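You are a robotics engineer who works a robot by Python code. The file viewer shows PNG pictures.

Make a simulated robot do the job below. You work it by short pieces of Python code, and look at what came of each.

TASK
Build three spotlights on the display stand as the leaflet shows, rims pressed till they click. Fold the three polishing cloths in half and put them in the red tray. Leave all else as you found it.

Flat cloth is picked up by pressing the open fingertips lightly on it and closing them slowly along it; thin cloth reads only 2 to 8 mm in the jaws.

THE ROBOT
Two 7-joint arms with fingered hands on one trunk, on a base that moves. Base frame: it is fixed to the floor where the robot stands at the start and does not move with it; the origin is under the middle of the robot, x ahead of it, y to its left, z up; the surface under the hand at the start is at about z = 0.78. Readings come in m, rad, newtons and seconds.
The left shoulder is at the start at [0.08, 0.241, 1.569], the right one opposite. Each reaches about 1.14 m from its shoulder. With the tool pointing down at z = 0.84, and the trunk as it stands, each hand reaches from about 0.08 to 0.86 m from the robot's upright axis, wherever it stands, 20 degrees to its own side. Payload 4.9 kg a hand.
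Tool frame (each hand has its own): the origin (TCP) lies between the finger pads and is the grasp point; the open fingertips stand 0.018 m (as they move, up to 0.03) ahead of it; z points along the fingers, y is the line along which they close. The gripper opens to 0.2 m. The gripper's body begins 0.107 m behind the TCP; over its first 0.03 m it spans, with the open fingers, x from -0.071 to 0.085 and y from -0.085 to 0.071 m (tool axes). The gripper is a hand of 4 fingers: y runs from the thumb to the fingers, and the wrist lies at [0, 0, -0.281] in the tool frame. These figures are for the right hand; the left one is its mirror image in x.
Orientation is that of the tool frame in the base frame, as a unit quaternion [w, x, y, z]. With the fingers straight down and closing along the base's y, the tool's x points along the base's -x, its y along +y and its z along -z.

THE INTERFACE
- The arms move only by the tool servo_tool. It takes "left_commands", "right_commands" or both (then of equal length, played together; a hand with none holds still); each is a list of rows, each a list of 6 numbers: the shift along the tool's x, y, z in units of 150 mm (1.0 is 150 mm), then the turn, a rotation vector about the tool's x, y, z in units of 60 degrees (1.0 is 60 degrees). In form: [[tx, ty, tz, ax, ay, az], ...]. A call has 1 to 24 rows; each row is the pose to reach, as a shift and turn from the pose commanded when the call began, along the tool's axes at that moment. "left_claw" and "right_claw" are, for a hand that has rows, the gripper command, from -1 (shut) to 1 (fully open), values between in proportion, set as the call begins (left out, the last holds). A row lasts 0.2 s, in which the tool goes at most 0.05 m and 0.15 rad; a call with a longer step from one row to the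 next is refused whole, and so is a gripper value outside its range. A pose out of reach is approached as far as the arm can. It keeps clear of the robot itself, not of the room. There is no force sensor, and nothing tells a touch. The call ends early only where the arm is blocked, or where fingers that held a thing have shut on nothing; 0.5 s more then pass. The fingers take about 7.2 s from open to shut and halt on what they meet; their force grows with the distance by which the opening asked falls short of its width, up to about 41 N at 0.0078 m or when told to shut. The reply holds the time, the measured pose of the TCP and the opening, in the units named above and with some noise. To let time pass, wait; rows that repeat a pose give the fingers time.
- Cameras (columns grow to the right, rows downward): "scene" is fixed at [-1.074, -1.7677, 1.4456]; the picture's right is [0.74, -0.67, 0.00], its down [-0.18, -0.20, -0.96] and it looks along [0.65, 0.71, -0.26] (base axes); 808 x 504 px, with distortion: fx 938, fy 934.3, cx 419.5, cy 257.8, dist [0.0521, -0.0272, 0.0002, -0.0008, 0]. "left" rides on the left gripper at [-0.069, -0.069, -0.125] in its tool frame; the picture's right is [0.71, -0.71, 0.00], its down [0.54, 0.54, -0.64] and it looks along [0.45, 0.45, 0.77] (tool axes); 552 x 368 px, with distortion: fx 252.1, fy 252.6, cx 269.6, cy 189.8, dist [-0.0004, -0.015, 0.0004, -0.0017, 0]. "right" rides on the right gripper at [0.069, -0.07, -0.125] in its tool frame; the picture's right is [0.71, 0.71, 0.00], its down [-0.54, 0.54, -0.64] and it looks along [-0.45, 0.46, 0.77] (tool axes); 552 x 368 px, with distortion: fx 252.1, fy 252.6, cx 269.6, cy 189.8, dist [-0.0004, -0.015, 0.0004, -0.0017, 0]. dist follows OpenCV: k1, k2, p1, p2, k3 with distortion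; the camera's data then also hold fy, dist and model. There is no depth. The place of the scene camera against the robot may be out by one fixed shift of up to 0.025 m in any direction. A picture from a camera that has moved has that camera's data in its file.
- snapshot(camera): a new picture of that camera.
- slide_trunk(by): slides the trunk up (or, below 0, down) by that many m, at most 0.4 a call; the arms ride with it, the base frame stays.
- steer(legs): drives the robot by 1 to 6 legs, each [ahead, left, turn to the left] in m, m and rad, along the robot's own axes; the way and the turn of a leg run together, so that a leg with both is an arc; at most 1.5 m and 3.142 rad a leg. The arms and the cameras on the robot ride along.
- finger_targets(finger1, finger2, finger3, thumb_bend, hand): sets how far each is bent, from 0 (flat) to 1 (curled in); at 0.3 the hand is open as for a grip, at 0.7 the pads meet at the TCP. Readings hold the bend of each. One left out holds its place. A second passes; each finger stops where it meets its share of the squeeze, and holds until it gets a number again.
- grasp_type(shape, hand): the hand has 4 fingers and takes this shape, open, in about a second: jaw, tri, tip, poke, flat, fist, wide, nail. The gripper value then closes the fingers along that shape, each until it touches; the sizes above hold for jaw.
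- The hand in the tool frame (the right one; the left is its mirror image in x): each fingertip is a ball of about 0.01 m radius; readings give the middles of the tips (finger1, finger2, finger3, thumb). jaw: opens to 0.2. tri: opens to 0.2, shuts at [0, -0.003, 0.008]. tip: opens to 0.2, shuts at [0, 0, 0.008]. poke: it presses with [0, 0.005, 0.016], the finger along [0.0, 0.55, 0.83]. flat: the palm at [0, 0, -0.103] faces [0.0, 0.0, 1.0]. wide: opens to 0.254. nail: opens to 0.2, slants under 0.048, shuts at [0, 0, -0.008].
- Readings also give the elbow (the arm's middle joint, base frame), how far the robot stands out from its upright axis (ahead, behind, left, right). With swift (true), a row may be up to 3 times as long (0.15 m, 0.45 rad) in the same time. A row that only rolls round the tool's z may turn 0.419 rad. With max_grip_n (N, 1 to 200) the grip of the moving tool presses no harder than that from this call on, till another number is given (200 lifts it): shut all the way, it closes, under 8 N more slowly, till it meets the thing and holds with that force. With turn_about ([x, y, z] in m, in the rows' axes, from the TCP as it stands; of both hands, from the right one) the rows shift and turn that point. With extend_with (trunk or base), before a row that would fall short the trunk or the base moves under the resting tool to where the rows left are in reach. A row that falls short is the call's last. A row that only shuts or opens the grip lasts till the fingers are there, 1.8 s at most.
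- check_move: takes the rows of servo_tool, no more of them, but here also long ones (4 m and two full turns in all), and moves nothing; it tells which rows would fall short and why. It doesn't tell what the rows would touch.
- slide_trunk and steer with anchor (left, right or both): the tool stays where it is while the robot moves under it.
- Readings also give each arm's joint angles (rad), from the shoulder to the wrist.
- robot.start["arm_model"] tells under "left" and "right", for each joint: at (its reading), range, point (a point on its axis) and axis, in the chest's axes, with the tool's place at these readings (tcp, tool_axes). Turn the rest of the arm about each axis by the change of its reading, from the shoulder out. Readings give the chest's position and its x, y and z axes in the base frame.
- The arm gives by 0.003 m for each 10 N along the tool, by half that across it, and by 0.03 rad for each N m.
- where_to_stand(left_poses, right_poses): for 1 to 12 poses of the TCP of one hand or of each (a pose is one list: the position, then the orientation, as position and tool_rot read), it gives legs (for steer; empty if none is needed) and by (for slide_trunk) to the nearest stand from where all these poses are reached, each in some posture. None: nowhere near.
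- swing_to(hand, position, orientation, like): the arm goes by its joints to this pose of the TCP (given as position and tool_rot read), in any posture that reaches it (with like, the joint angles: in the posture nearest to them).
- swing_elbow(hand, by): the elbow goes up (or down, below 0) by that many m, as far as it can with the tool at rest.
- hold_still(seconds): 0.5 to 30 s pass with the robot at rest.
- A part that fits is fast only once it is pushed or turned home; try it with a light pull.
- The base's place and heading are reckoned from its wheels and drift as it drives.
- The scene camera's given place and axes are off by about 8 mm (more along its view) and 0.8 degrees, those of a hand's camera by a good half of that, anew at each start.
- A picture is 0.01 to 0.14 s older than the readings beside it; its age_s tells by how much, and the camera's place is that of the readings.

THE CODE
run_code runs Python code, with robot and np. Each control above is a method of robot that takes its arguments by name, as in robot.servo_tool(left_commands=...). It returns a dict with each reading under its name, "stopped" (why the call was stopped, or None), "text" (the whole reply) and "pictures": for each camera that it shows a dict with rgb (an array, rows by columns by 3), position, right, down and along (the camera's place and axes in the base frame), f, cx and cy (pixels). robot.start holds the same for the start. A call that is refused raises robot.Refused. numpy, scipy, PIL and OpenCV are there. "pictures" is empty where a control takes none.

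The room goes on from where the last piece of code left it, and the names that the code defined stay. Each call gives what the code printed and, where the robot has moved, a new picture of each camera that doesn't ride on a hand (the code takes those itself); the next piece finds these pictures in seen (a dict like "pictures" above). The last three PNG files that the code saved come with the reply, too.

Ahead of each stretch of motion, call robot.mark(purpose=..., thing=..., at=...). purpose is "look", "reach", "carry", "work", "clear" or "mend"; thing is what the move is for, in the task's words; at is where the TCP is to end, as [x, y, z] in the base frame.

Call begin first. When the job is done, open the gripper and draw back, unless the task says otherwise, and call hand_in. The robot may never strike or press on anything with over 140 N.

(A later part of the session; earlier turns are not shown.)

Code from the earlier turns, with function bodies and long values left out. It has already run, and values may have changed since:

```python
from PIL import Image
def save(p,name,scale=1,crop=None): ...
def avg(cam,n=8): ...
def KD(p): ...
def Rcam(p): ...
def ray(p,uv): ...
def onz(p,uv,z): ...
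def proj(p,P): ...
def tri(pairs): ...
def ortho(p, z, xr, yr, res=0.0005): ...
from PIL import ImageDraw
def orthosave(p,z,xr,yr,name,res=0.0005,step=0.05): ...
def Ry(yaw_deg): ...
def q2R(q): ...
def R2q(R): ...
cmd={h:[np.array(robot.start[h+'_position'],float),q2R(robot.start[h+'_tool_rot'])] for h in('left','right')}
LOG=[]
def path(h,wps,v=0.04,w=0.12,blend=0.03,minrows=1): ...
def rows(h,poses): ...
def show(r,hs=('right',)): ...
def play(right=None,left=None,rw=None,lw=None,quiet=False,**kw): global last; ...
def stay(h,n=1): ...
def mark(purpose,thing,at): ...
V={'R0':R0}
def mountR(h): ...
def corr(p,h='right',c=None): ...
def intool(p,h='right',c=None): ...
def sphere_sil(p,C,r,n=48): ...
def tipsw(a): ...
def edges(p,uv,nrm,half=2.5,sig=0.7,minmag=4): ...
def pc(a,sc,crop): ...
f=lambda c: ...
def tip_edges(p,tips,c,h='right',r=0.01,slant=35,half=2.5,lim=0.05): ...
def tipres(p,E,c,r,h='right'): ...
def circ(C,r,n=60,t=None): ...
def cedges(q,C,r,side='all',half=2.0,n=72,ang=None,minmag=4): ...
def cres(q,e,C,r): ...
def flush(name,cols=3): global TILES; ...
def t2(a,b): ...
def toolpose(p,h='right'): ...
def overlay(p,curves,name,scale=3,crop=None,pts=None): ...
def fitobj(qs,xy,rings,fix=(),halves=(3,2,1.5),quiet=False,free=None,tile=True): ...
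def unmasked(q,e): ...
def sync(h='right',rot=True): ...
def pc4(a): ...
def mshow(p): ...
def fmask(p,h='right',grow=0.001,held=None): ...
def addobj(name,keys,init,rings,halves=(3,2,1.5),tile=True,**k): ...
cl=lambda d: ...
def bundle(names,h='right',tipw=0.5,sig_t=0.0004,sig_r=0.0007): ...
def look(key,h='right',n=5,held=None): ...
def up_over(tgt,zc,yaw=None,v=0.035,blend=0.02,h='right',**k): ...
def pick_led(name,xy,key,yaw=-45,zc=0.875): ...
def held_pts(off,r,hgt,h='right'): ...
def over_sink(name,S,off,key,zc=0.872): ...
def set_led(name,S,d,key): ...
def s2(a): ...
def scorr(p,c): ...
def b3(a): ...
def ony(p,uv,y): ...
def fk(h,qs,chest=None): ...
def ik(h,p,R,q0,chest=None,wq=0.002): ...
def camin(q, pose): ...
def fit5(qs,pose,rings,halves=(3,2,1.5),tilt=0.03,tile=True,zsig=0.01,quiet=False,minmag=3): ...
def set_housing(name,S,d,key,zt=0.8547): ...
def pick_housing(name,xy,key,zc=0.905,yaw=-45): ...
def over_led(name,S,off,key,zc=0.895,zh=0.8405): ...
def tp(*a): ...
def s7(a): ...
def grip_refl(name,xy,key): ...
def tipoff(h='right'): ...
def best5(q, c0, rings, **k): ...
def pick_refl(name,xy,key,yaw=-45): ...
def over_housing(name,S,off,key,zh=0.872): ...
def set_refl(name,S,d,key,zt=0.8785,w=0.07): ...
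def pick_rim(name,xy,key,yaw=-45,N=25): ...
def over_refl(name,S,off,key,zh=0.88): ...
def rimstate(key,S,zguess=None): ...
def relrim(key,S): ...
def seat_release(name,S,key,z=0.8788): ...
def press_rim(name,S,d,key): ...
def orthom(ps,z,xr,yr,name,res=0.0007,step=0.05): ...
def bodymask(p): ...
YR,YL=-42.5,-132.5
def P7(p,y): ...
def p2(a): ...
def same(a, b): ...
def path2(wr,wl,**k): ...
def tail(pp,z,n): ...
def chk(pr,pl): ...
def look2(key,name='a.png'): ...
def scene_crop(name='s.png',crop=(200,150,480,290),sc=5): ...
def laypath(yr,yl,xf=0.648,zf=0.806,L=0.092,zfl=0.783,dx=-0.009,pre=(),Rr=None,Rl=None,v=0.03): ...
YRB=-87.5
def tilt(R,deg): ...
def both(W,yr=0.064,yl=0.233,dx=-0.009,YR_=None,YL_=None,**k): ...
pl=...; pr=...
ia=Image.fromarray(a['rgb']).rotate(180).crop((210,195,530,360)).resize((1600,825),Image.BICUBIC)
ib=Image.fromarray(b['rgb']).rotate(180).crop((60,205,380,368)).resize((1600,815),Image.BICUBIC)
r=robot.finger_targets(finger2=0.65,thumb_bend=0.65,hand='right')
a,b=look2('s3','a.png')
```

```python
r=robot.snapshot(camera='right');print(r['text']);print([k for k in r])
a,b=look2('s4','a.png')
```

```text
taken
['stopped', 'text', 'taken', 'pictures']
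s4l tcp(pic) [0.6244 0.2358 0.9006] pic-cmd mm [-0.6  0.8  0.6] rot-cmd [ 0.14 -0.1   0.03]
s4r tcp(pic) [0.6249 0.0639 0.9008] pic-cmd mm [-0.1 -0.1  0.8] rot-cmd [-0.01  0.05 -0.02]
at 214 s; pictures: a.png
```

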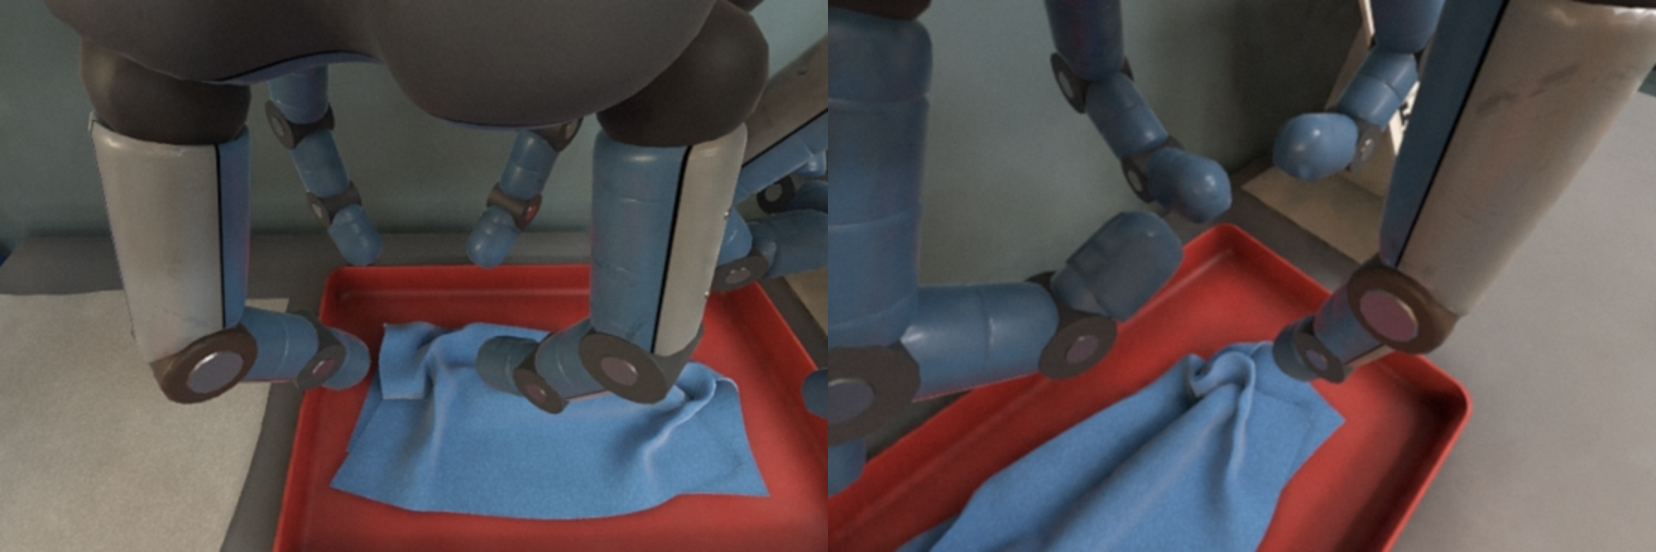

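```python
r=robot.finger_targets(finger2=0.6,thumb_bend=0.6,hand='right');last=r
print(r['stopped'],r['clock'],r['right_bend'],r['right_fingertips'],r['right_width'])
print(r['text'][:300])
a,b=look2('s5','a.png')
```

```text
None 215.0 [0.75, 0.76, 0.75, 0.35] [[0.0337, 0.0006, -0.0388], [-0.0002, 0.0159, -0.0162], [-0.0336, 0.0003, -0.0392], [-0.0001, -0.0427, 0.0124]] 0.0607
clock: 215.0
left_position: [0.6249, 0.2355, 0.9002]
left_tool_rot: [-0.002, 0.915, 0.404, 0.001]
left_width: 0.07
left_shape: jaw
left_bend: [0.56, 0.56, 0.56, 0.56]
left_fingertips: [[-0.0454, -0.0004, 0.0085], [0.0007, 0.0446, 0.0082], [0.0447, -0.0006, 0.0077], [0.0, -0.0447, 0.0072]]
left_joint
s5l tcp(pic) [0.6244 0.2358 0.9006] pic-cmd mm [-0.6  0.8  0.6] rot-cmd [ 0.14 -0.1   0.03]
s5r tcp(pic) [0.6249 0.0639 0.9008] pic-cmd mm [-0.1 -0.1  0.8] rot-cmd [-0.01  0.05 -0.01]
at 215 s; pictures: scene, a.png
```

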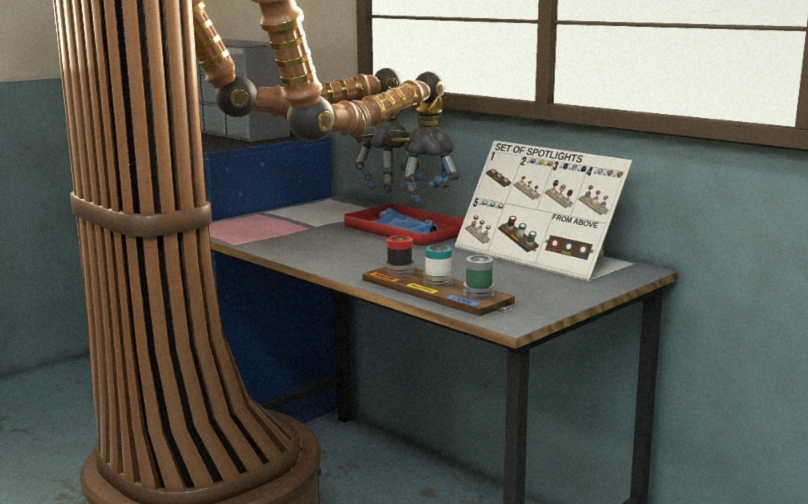

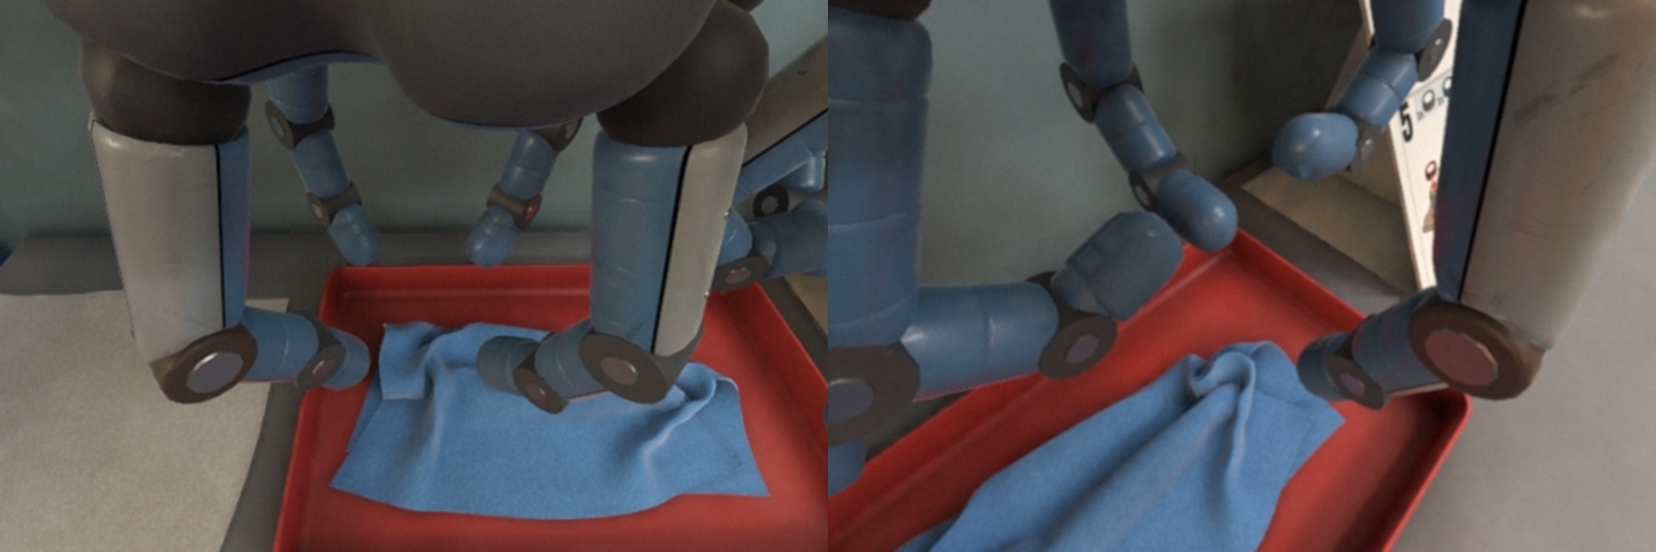

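```python
def fing(h,**k):
    global last
    r=robot.finger_targets(hand=h,**k);last=r;LOG.append(r);fshow(r,h);return r
def fshow(r,h): print(h,'t',r['clock'],r['stopped'],'bend',r[h+'_bend'],'tips',r[h+'_fingertips'],'w',r[h+'_width'])
def bend(r): return 0.7-(r-0.01)*4
def tcp_for(ball,R,rt): return np.array(ball)-R@np.array([0,-rt,0.008])
Rs=tilt(Ry(YRB),-8)
th=np.array([0.588,0.058,0.7945]);p0=tcp_for(th,Rs,0.025);print(p0,'finger2 at',p0+Rs@[0,0.015,0.008])
mark('mend','blue polishing cloth',p0)
fing('right',thumb_bend=0.64,finger2=0.68)
pl=path('left',[([0.58,0.33,0.905],None),([0.30,0.55,0.90],Ry(-87.5))],v=0.035,blend=0.05)
pr=path('right',[(p0+[0,0,0.035],Rs)],v=0.012,w=0.04);pr=stay('right',max(0,len(pl)-len(pr)))+pr
print(len(pl),len(pr));chk(pr,pl)
play(right=pr,left=pl)
a,b=look2('s6','a.png')
```

```text
[0.6116213  0.05902265 0.80590124] finger2 at [0.62757318 0.05972531 0.80006654]
right t 216.3 None bend [0.75, 0.79, 0.75, 0.65] tips [[0.0337, 0.0006, -0.0388], [-0.0001, -0.0011, -0.0151], [-0.0336, 0.0003, -0.0392], [-0.0003, -0.0208, 0.0062]] w 0.045
15 15
every row is in reach
left fingertips at the last pose, as now bent (base frame): [[0.302, 0.505, 0.892], [0.344, 0.552, 0.892], [0.298, 0.595, 0.892], [0.255, 0.548, 0.892]]
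right fingertips at the last pose, as now bent (base frame): [[0.604, 0.094, 0.881], [0.608, 0.06, 0.857], [0.607, 0.026, 0.881], [0.591, 0.059, 0.833]]
right t 220.5 pos [0.6101 0.0598 0.842 ] err mm [-1.5  0.8  1.1] rot err deg [-0.14 -0.03  0.01] w 0.045 stop None
   tips [[0.0337, 0.0006, -0.0388], [0.0, 0.0139, 0.008], [-0.0336, 0.0003, -0.0392], [-0.0003, -0.0208, 0.0062]] bend [0.75, 0.68, 0.75, 0.65]
left t 220.5 pos [0.2998 0.5502 0.8996] err mm [-0.2  0.2 -0.4] rot err deg [-0.    0.16 -0.07] w 0.07 stop None
   tips [[-0.0454, -0.0004, 0.0085], [0.0007, 0.0446, 0.0082], [0.0447, -0.0006, 0.0077], [0.0, -0.0447, 0.0072]] bend [0.56, 0.56, 0.56, 0.56]
s6l tcp(pic) [0.2997 0.5503 0.9001] pic-cmd mm [-0.3  0.3  0.1] rot-cmd [-0.12  0.17 -0.11]
s6r tcp(pic) [0.6113 0.0589 0.8415] pic-cmd mm [-0.3 -0.1  0.6] rot-cmd [-0.24 -0.05 -0.06]
at 221 s; pictures: scene, a.png
```

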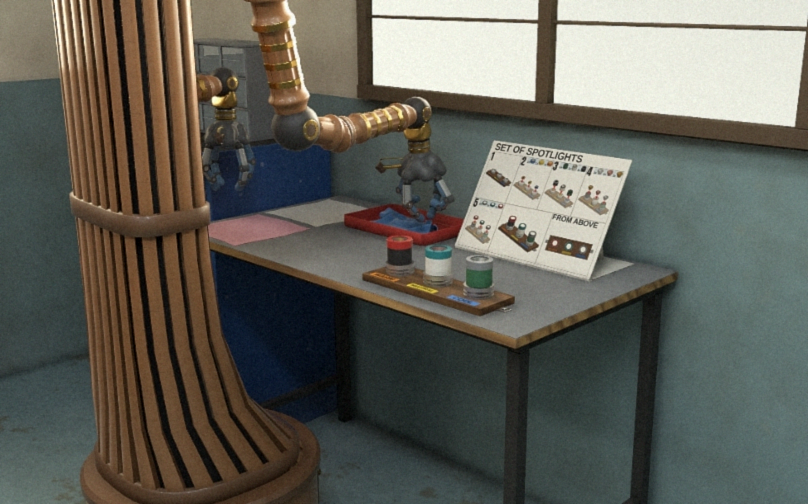

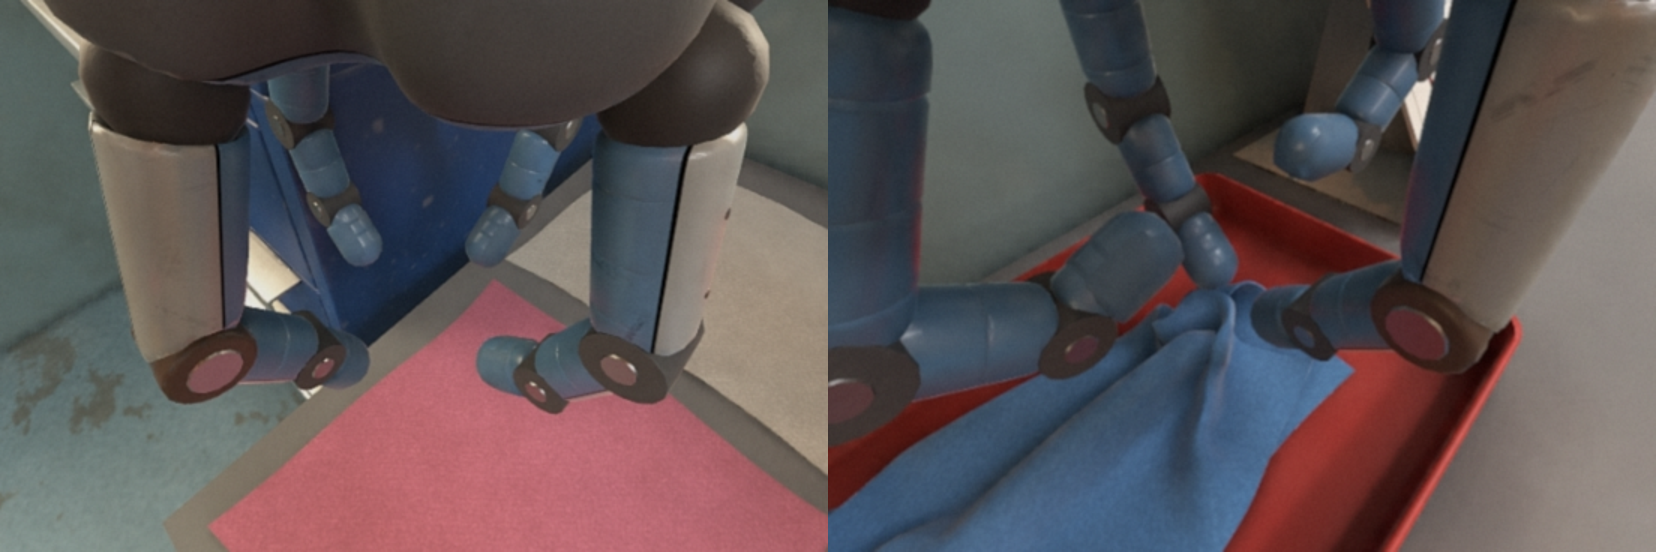

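```python
def show_pts(cam,pts,name,crop,sc=5):
    im=Image.fromarray(cam['rgb']).rotate(180).crop(crop).resize(((crop[2]-crop[0])*sc,(crop[3]-crop[1])*sc),Image.BICUBIC);d=ImageDraw.Draw(im)
    for k,X in pts.items():
        u,v=np.array(proj(cam,np.array(X,float))).ravel();u=(551-u+.5-crop[0])*sc;v=(367-v+.5-crop[1])*sc
        d.ellipse([u-4,v-4,u+4,v+4],outline=(255,255,0));d.text((u+6,v-5),k,fill=(255,255,0))
    im.save(name)
def up(px,crop,sc=5): return np.array([551-(px[0]/sc+crop[0]-.5),367-(px[1]/sc+crop[1]-.5)])
b6=look('s6r','right',8)
C6=(150,140,390,320)
show_pts(b6,{'thumb':(0.588,0.058,0.786),'f2 .81':(0.627,0.06,0.81),'f2':(0.627,0.06,0.79),'end':(0.68,0.06,0.785)},'a.png',C6,6)
```

```text
s6r tcp(pic) [0.6113 0.0589 0.8415] pic-cmd mm [-0.3 -0.1  0.6] rot-cmd [-0.24 -0.05 -0.06]
at 221 s; pictures: a.png
```

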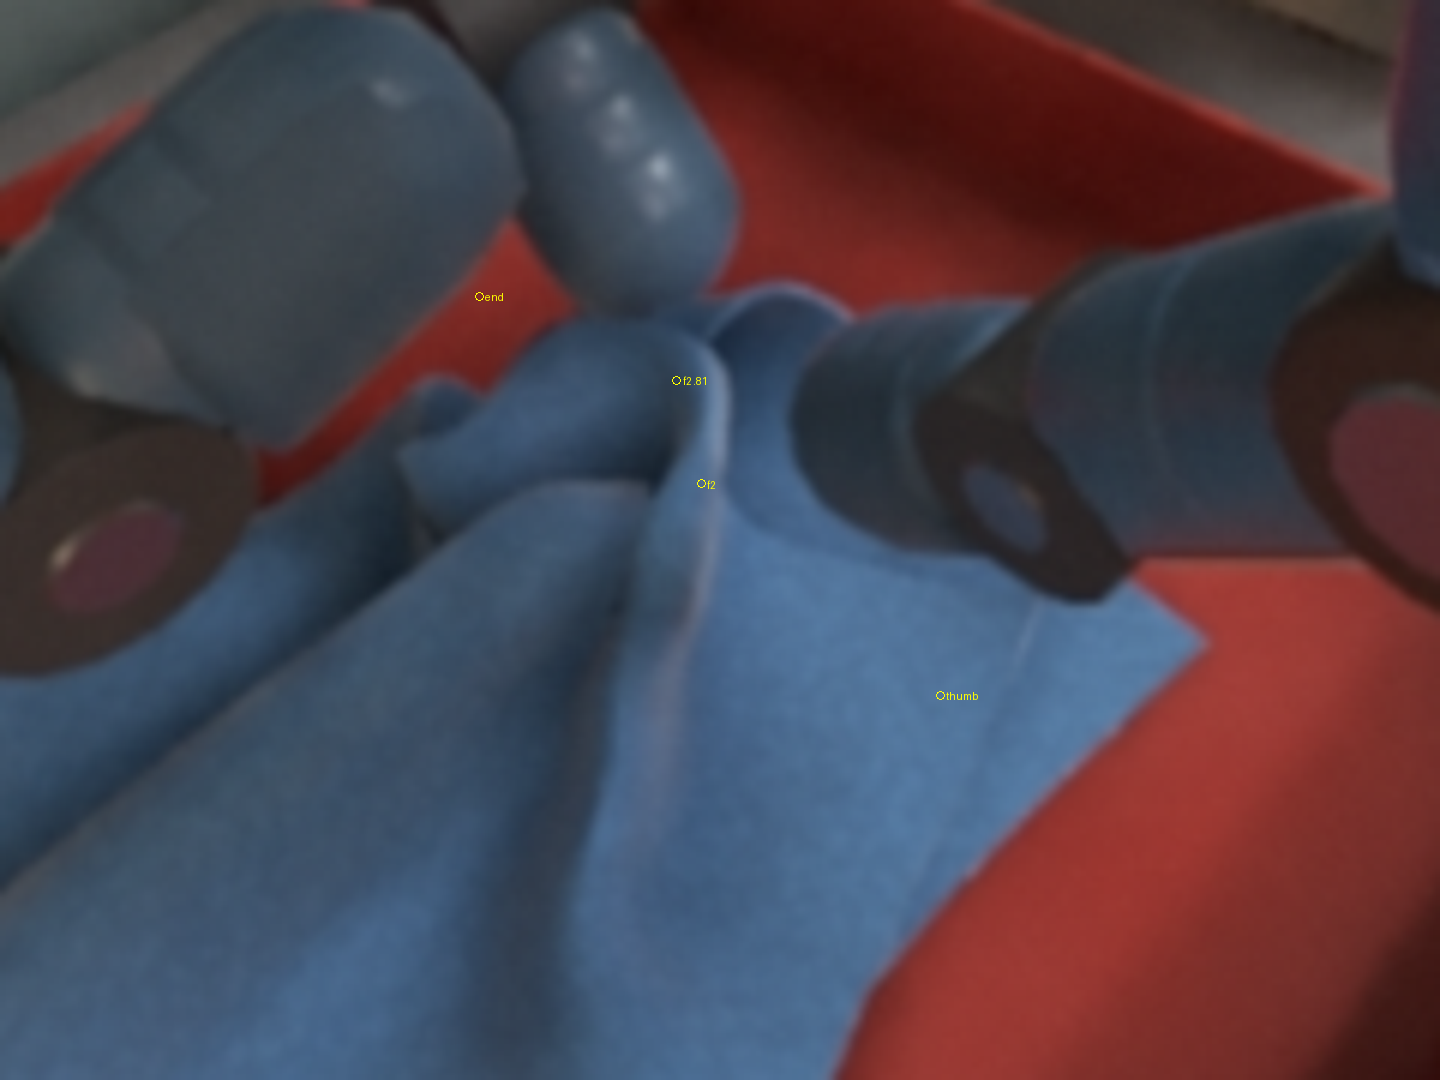

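```python
Rs=tilt(Ry(YRB),-5)
th=np.array([0.584,0.053,0.7945]);p0=th-Rs@np.array([-0.0003,-0.0208,0.0062]);print(p0,'f2',p0+Rs@[0,0.0139,0.008])
mark('mend','blue polishing cloth',p0)
pr=tail(path('right',[(p0+[0,0,0.02],Rs)],v=0.012),p0[2],4)
play(right=pr)
b=look('s7r','right',6);show_pts(b,{'end':(0.68,0.056,0.785)},'a.png',C6,5)
```

```text
[0.6041484  0.05417602 0.80248929] f2 [0.61867869 0.05481455 0.79573111]
right t 222.2 pos [0.6036 0.0552 0.8044] err mm [-0.5  1.   1.9] rot err deg [-0.06  0.05  0.01] w 0.0448 stop None
   tips [[0.0337, 0.0006, -0.0388], [0.0014, 0.0134, 0.0078], [-0.0336, 0.0003, -0.0392], [-0.0003, -0.0208, 0.0062]] bend [0.75, 0.68, 0.75, 0.65]
s7r tcp(pic) [0.6047 0.0543 0.8039] pic-cmd mm [0.5 0.1 1.4] rot-cmd [-0.04  0.02 -0.05]
at 222 s; pictures: scene, a.png
```

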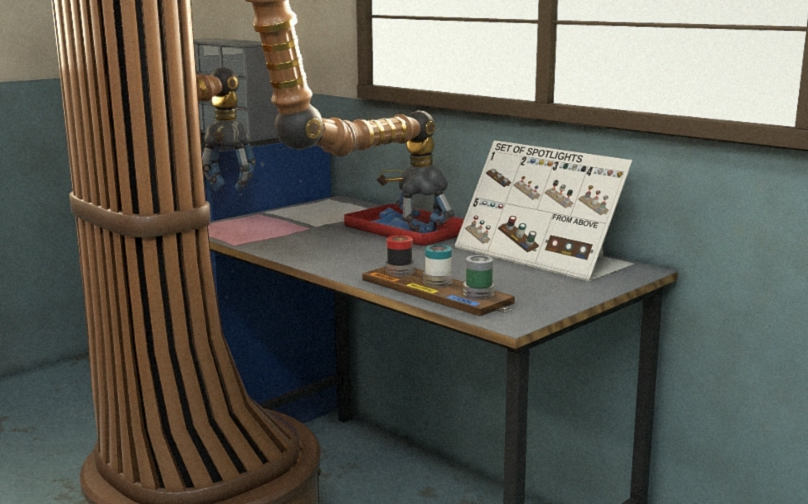

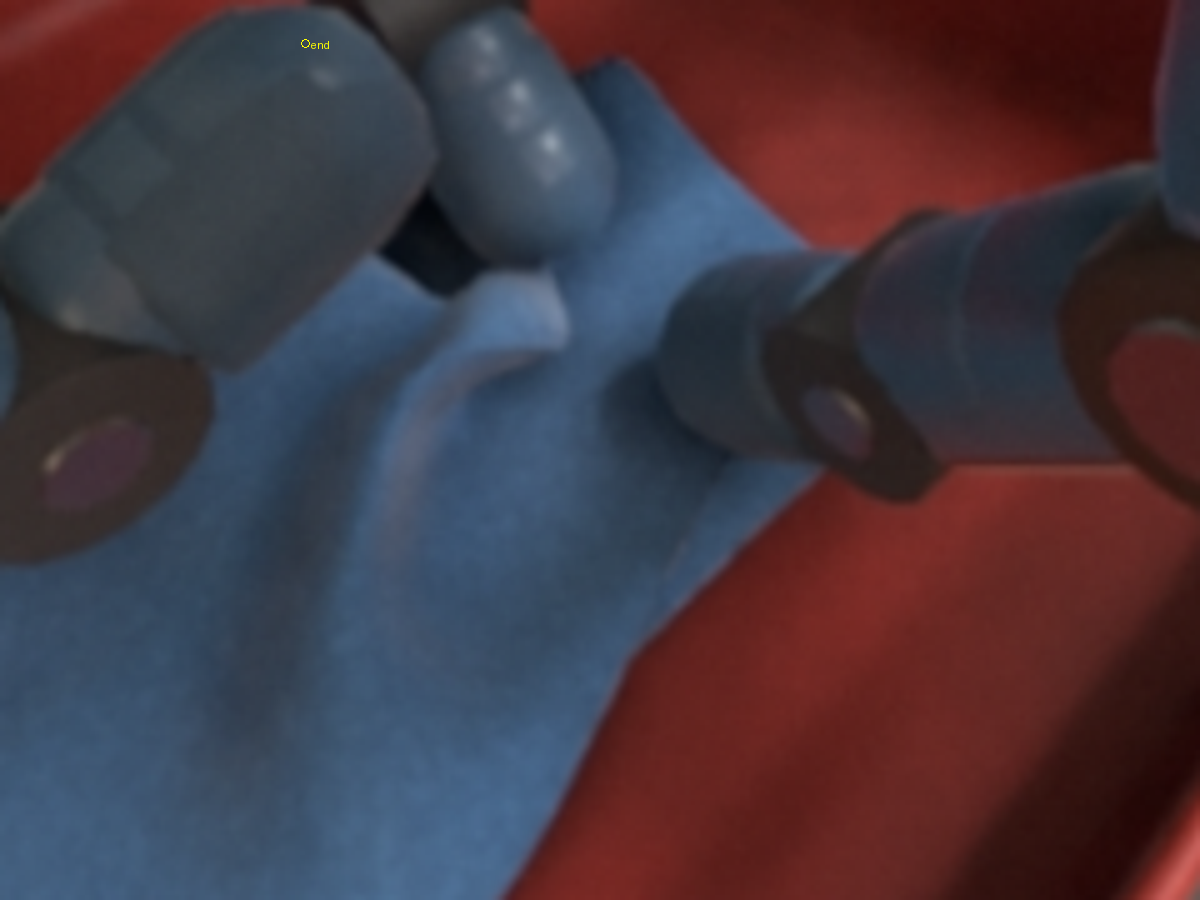

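```python
mark('work','blue polishing cloth',cmd['right'][0])
fing('right',finger2=0.45)
b=look('s8r','right',3);show_pts(b,{'end':(0.68,0.056,0.785)},'a.png',(100,80,420,330),4)
```

```text
right t 223.5 None bend [0.75, 0.63, 0.75, 0.65] tips [[0.0337, 0.0006, -0.0388], [-0.0006, 0.0287, 0.0066], [-0.0336, 0.0003, -0.0392], [0.0001, -0.0193, 0.0052]] w 0.0444
s8r tcp(pic) [0.6043 0.0539 0.8036] pic-cmd mm [ 0.1 -0.3  1.1] rot-cmd [-0.04  0.04 -0.07]
at 225 s; pictures: scene, a.png
```

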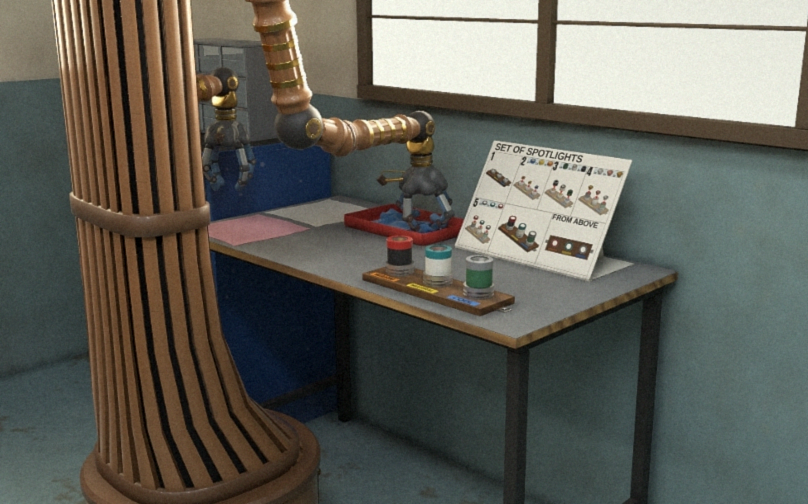

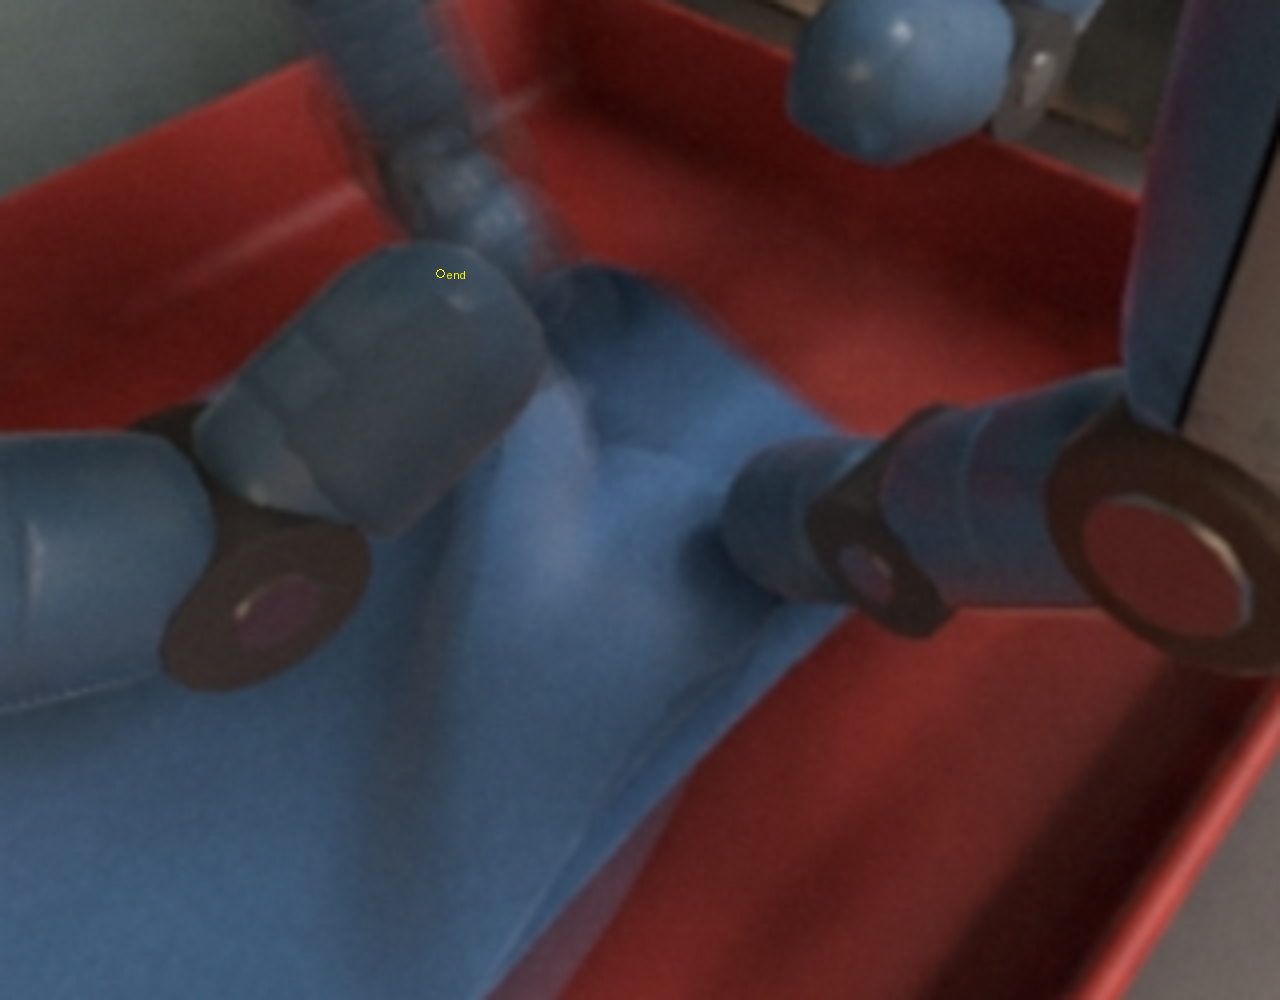

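```python
r=robot.hold_still(seconds=0.6);last=r;fshow(r,'right')
b=look('s9r','right',3);show_pts(b,{'end':(0.68,0.056,0.785)},'a.png',(0,60,480,368),3)
sc=scene_crop('s.png',(335,190,475,255),9)
```

```text
right t 225.8 None bend [0.75, 0.45, 0.75, 0.65] tips [[0.0337, 0.0006, -0.0388], [0.0005, 0.072, 0.0084], [-0.0336, 0.0003, -0.0392], [0.0001, -0.0193, 0.0052]] w 0.0443
s9r tcp(pic) [0.6043 0.0539 0.8035] pic-cmd mm [ 0.1 -0.2  1. ] rot-cmd [-0.04  0.04 -0.07]
at 226 s; pictures: scene, a.png, s.png
```

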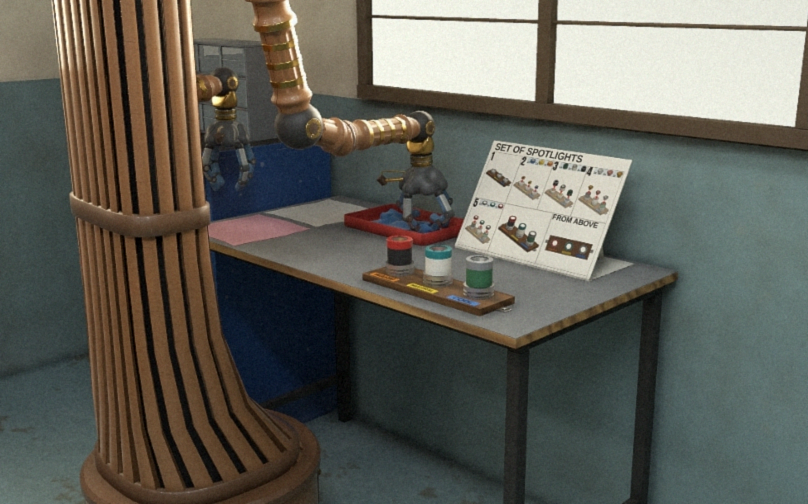

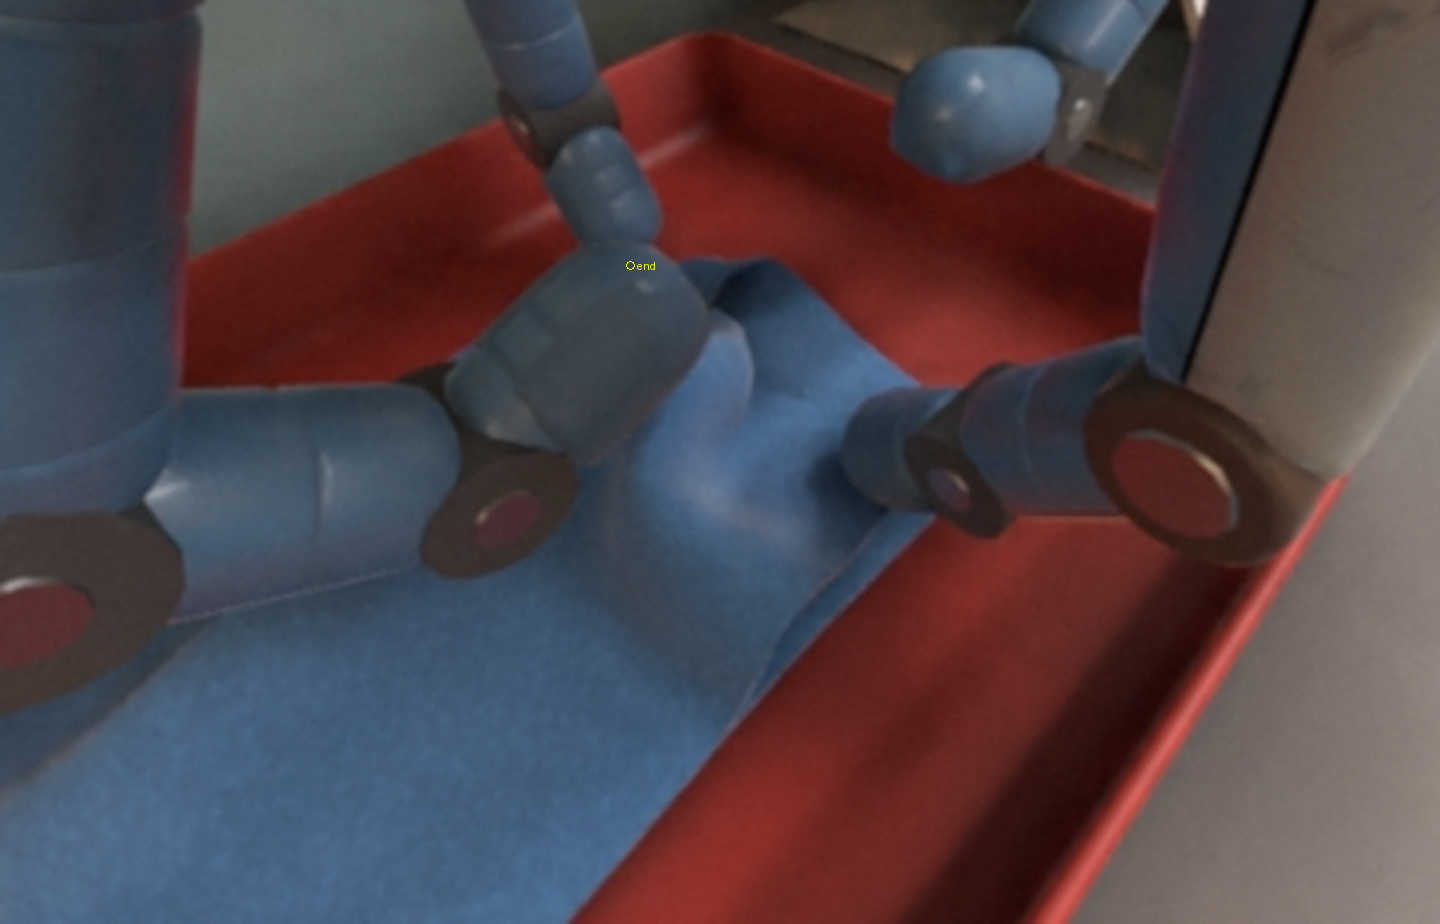

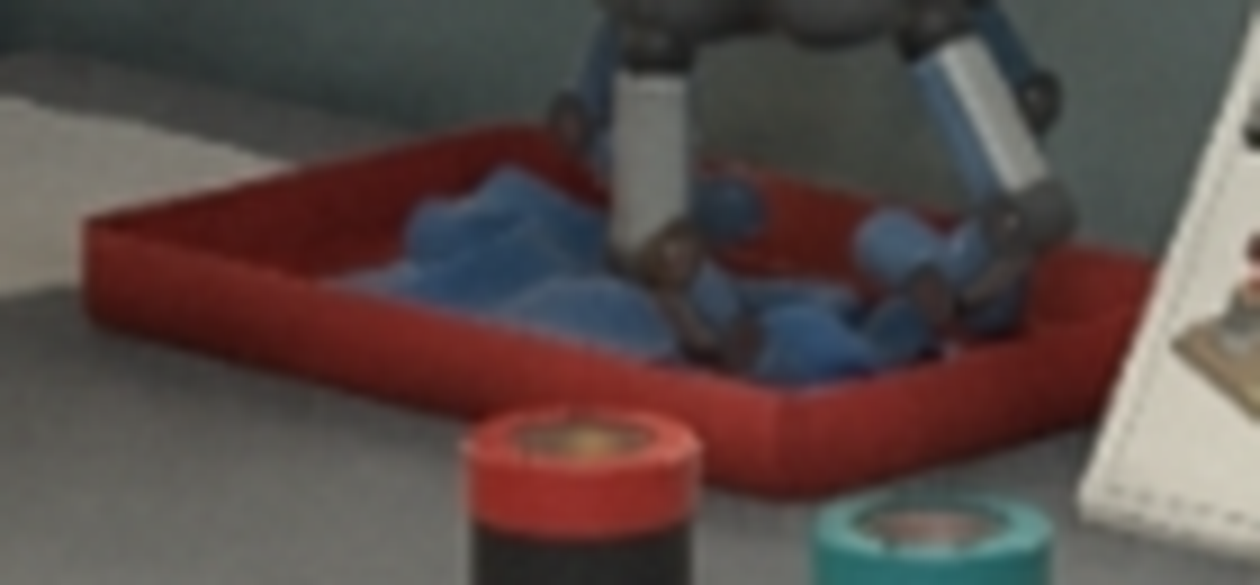

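```python
mark('clear','blue polishing cloth',[0.615,0.10,0.885])
pr=path('right',[([0.604,0.054,0.84],None),([0.615,0.10,0.885],None)],v=0.03)
play(right=pr)
b=look('s10r','right',6)
Image.fromarray(b['rgb']).rotate(180).crop((0,150,450,368)).resize((1800,872),Image.BICUBIC).save('a.png')
orthom([V['s10r']],0.787,(0.50,0.74),(-0.04,0.32),'o.png',0.0003,0.05)
sc=scene_crop('s.png',(335,190,475,255),9)
```

```text
right t 227.3 pos [0.6138 0.1014 0.8863] err mm [-1.2  1.4  1.3] rot err deg [-0.06  0.05 -0.07] w 0.0448 stop None
   tips [[0.0337, 0.0006, -0.0388], [0.0005, 0.072, 0.0084], [-0.0336, 0.0003, -0.0392], [-0.0004, -0.0207, 0.0071]] bend [0.75, 0.45, 0.75, 0.65]
s10r tcp(pic) [0.6149 0.1003 0.8858] pic-cmd mm [-0.1  0.3  0.8] rot-cmd [-0.1   0.   -0.07]
at 227 s; pictures: scene, a.png, o.png, s.png
```

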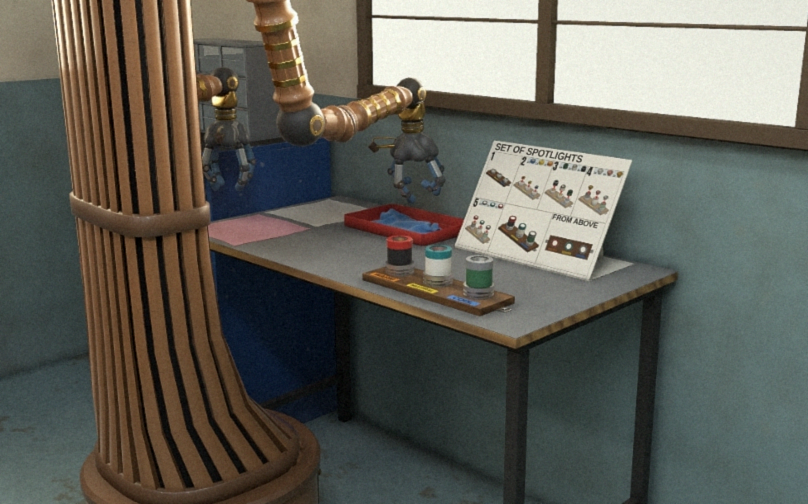

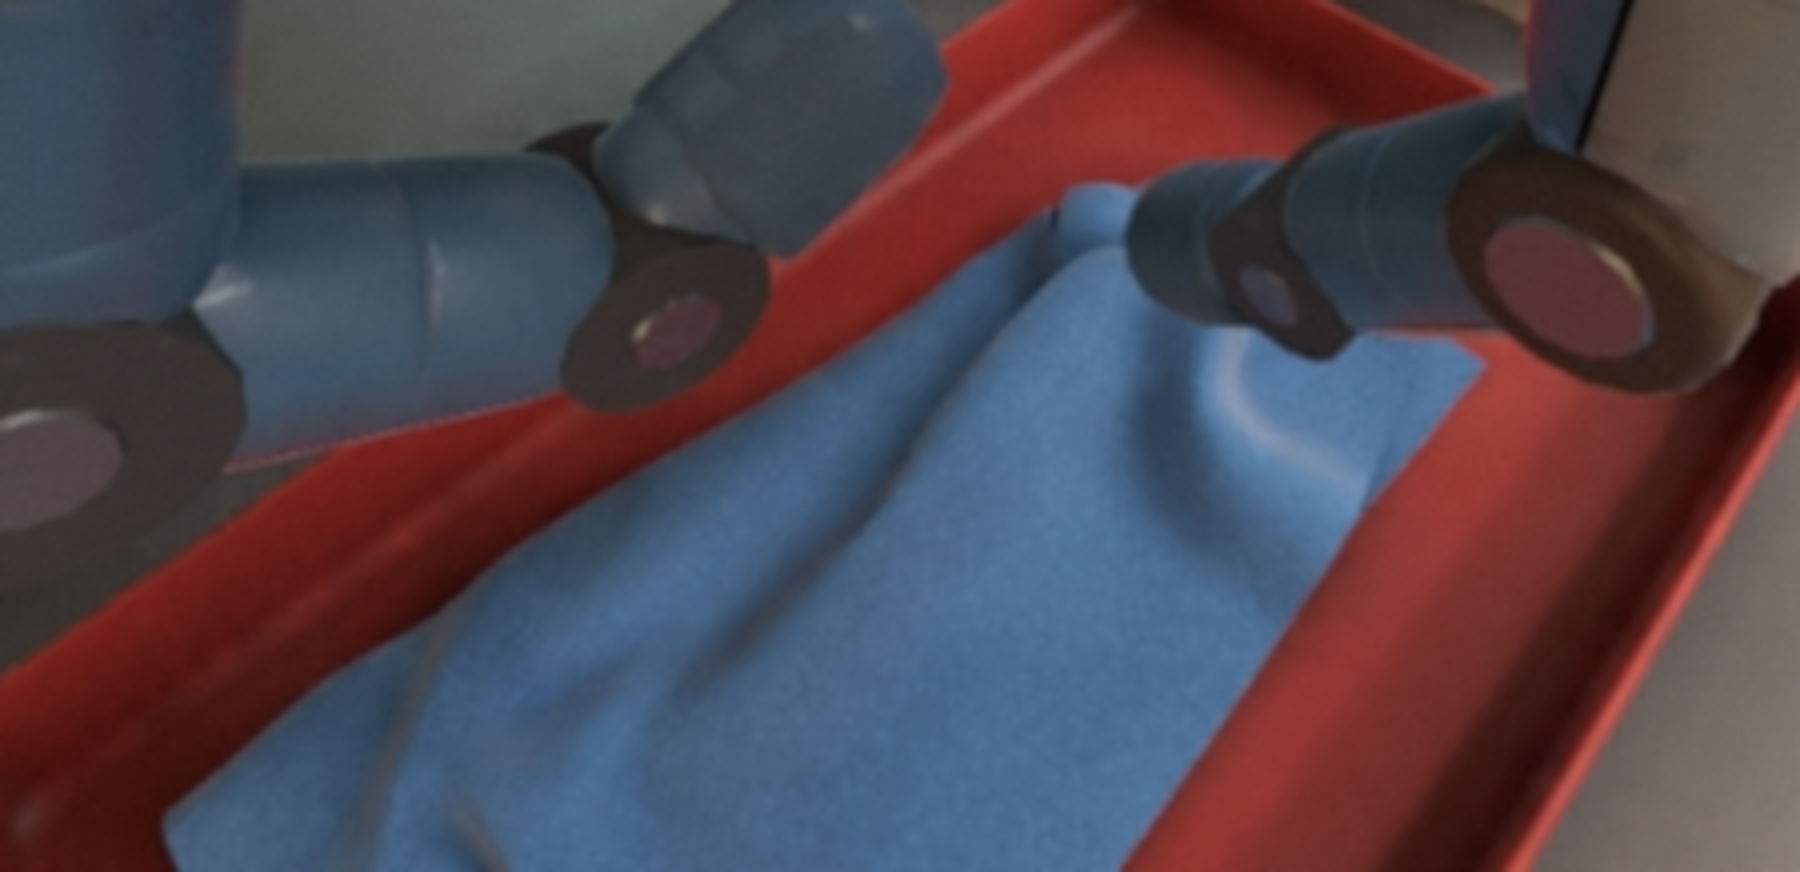

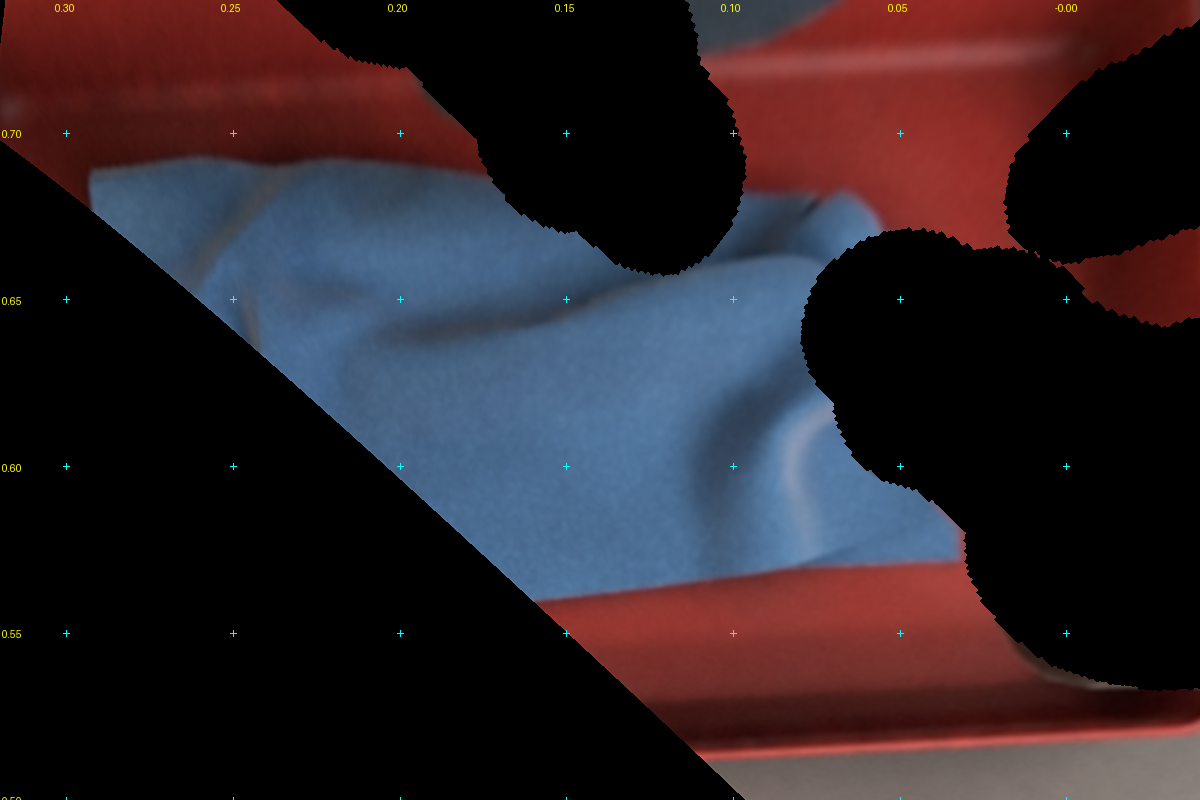

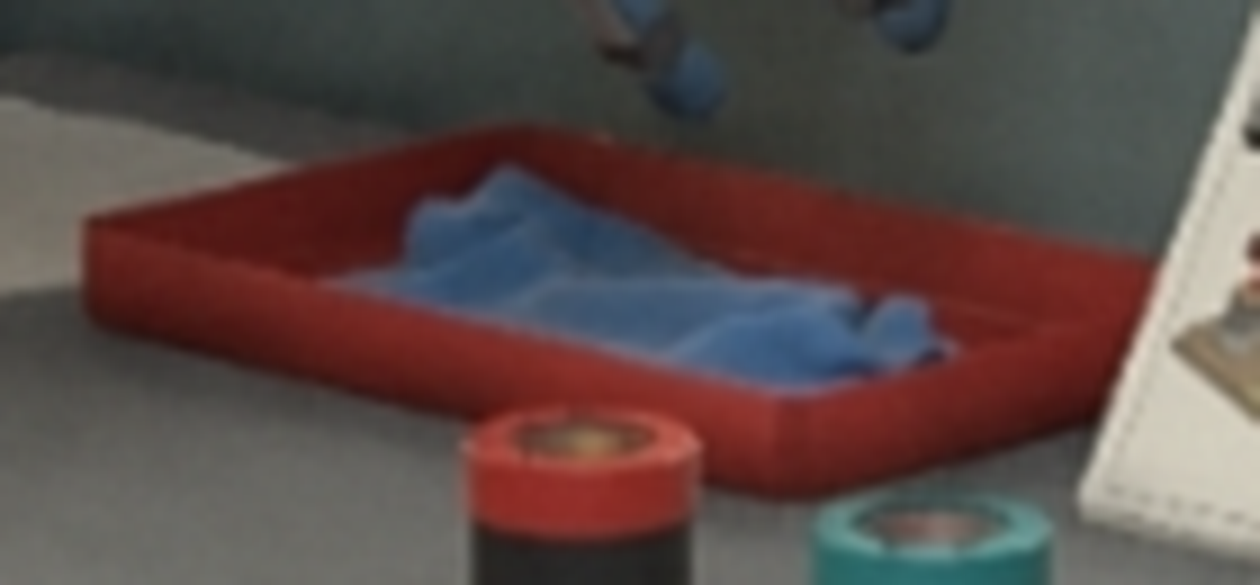

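```python
th=np.array([0.592,0.256,0.7945]);p0=th-Rs@np.array([-0.0003,-0.0208,0.0062]);print(p0)
mark('mend','blue polishing cloth',p0)
fing('right',finger2=0.67)
pr=path('right',[([0.613,0.22,0.87],None),(p0+[0,0,0.04],None)],v=0.022,blend=0.03)
play(right=pr)
b=look('s11r','right',6)
show_pts(b,{'thumb':(0.592,0.256,0.786),'f2 .81':(0.63,0.258,0.81),'f2':(0.63,0.258,0.79),'end':(0.685,0.26,0.785)},'a.png',(100,120,460,368),4)
```

```text
[0.6121484  0.25717602 0.80248929]
right t 228.5 None bend [0.75, 0.51, 0.75, 0.65] tips [[0.0337, 0.0006, -0.0388], [-0.0003, 0.0548, 0.0141], [-0.0336, 0.0003, -0.0392], [-0.0004, -0.0207, 0.0071]] w 0.0448
right t 230.7 pos [0.6113 0.2591 0.8433] err mm [-0.8  1.9  0.8] rot err deg [-0.14  0.13 -0.07] w 0.0448 stop None
   tips [[0.0337, 0.0006, -0.0388], [0.0002, 0.0188, 0.0078], [-0.0336, 0.0003, -0.0392], [-0.0004, -0.0207, 0.0071]] bend [0.75, 0.67, 0.75, 0.65]
s11r tcp(pic) [0.6125 0.2581 0.8428] pic-cmd mm [0.3 0.9 0.3] rot-cmd [-0.15  0.03 -0.09]
at 231 s; pictures: scene, a.png
```

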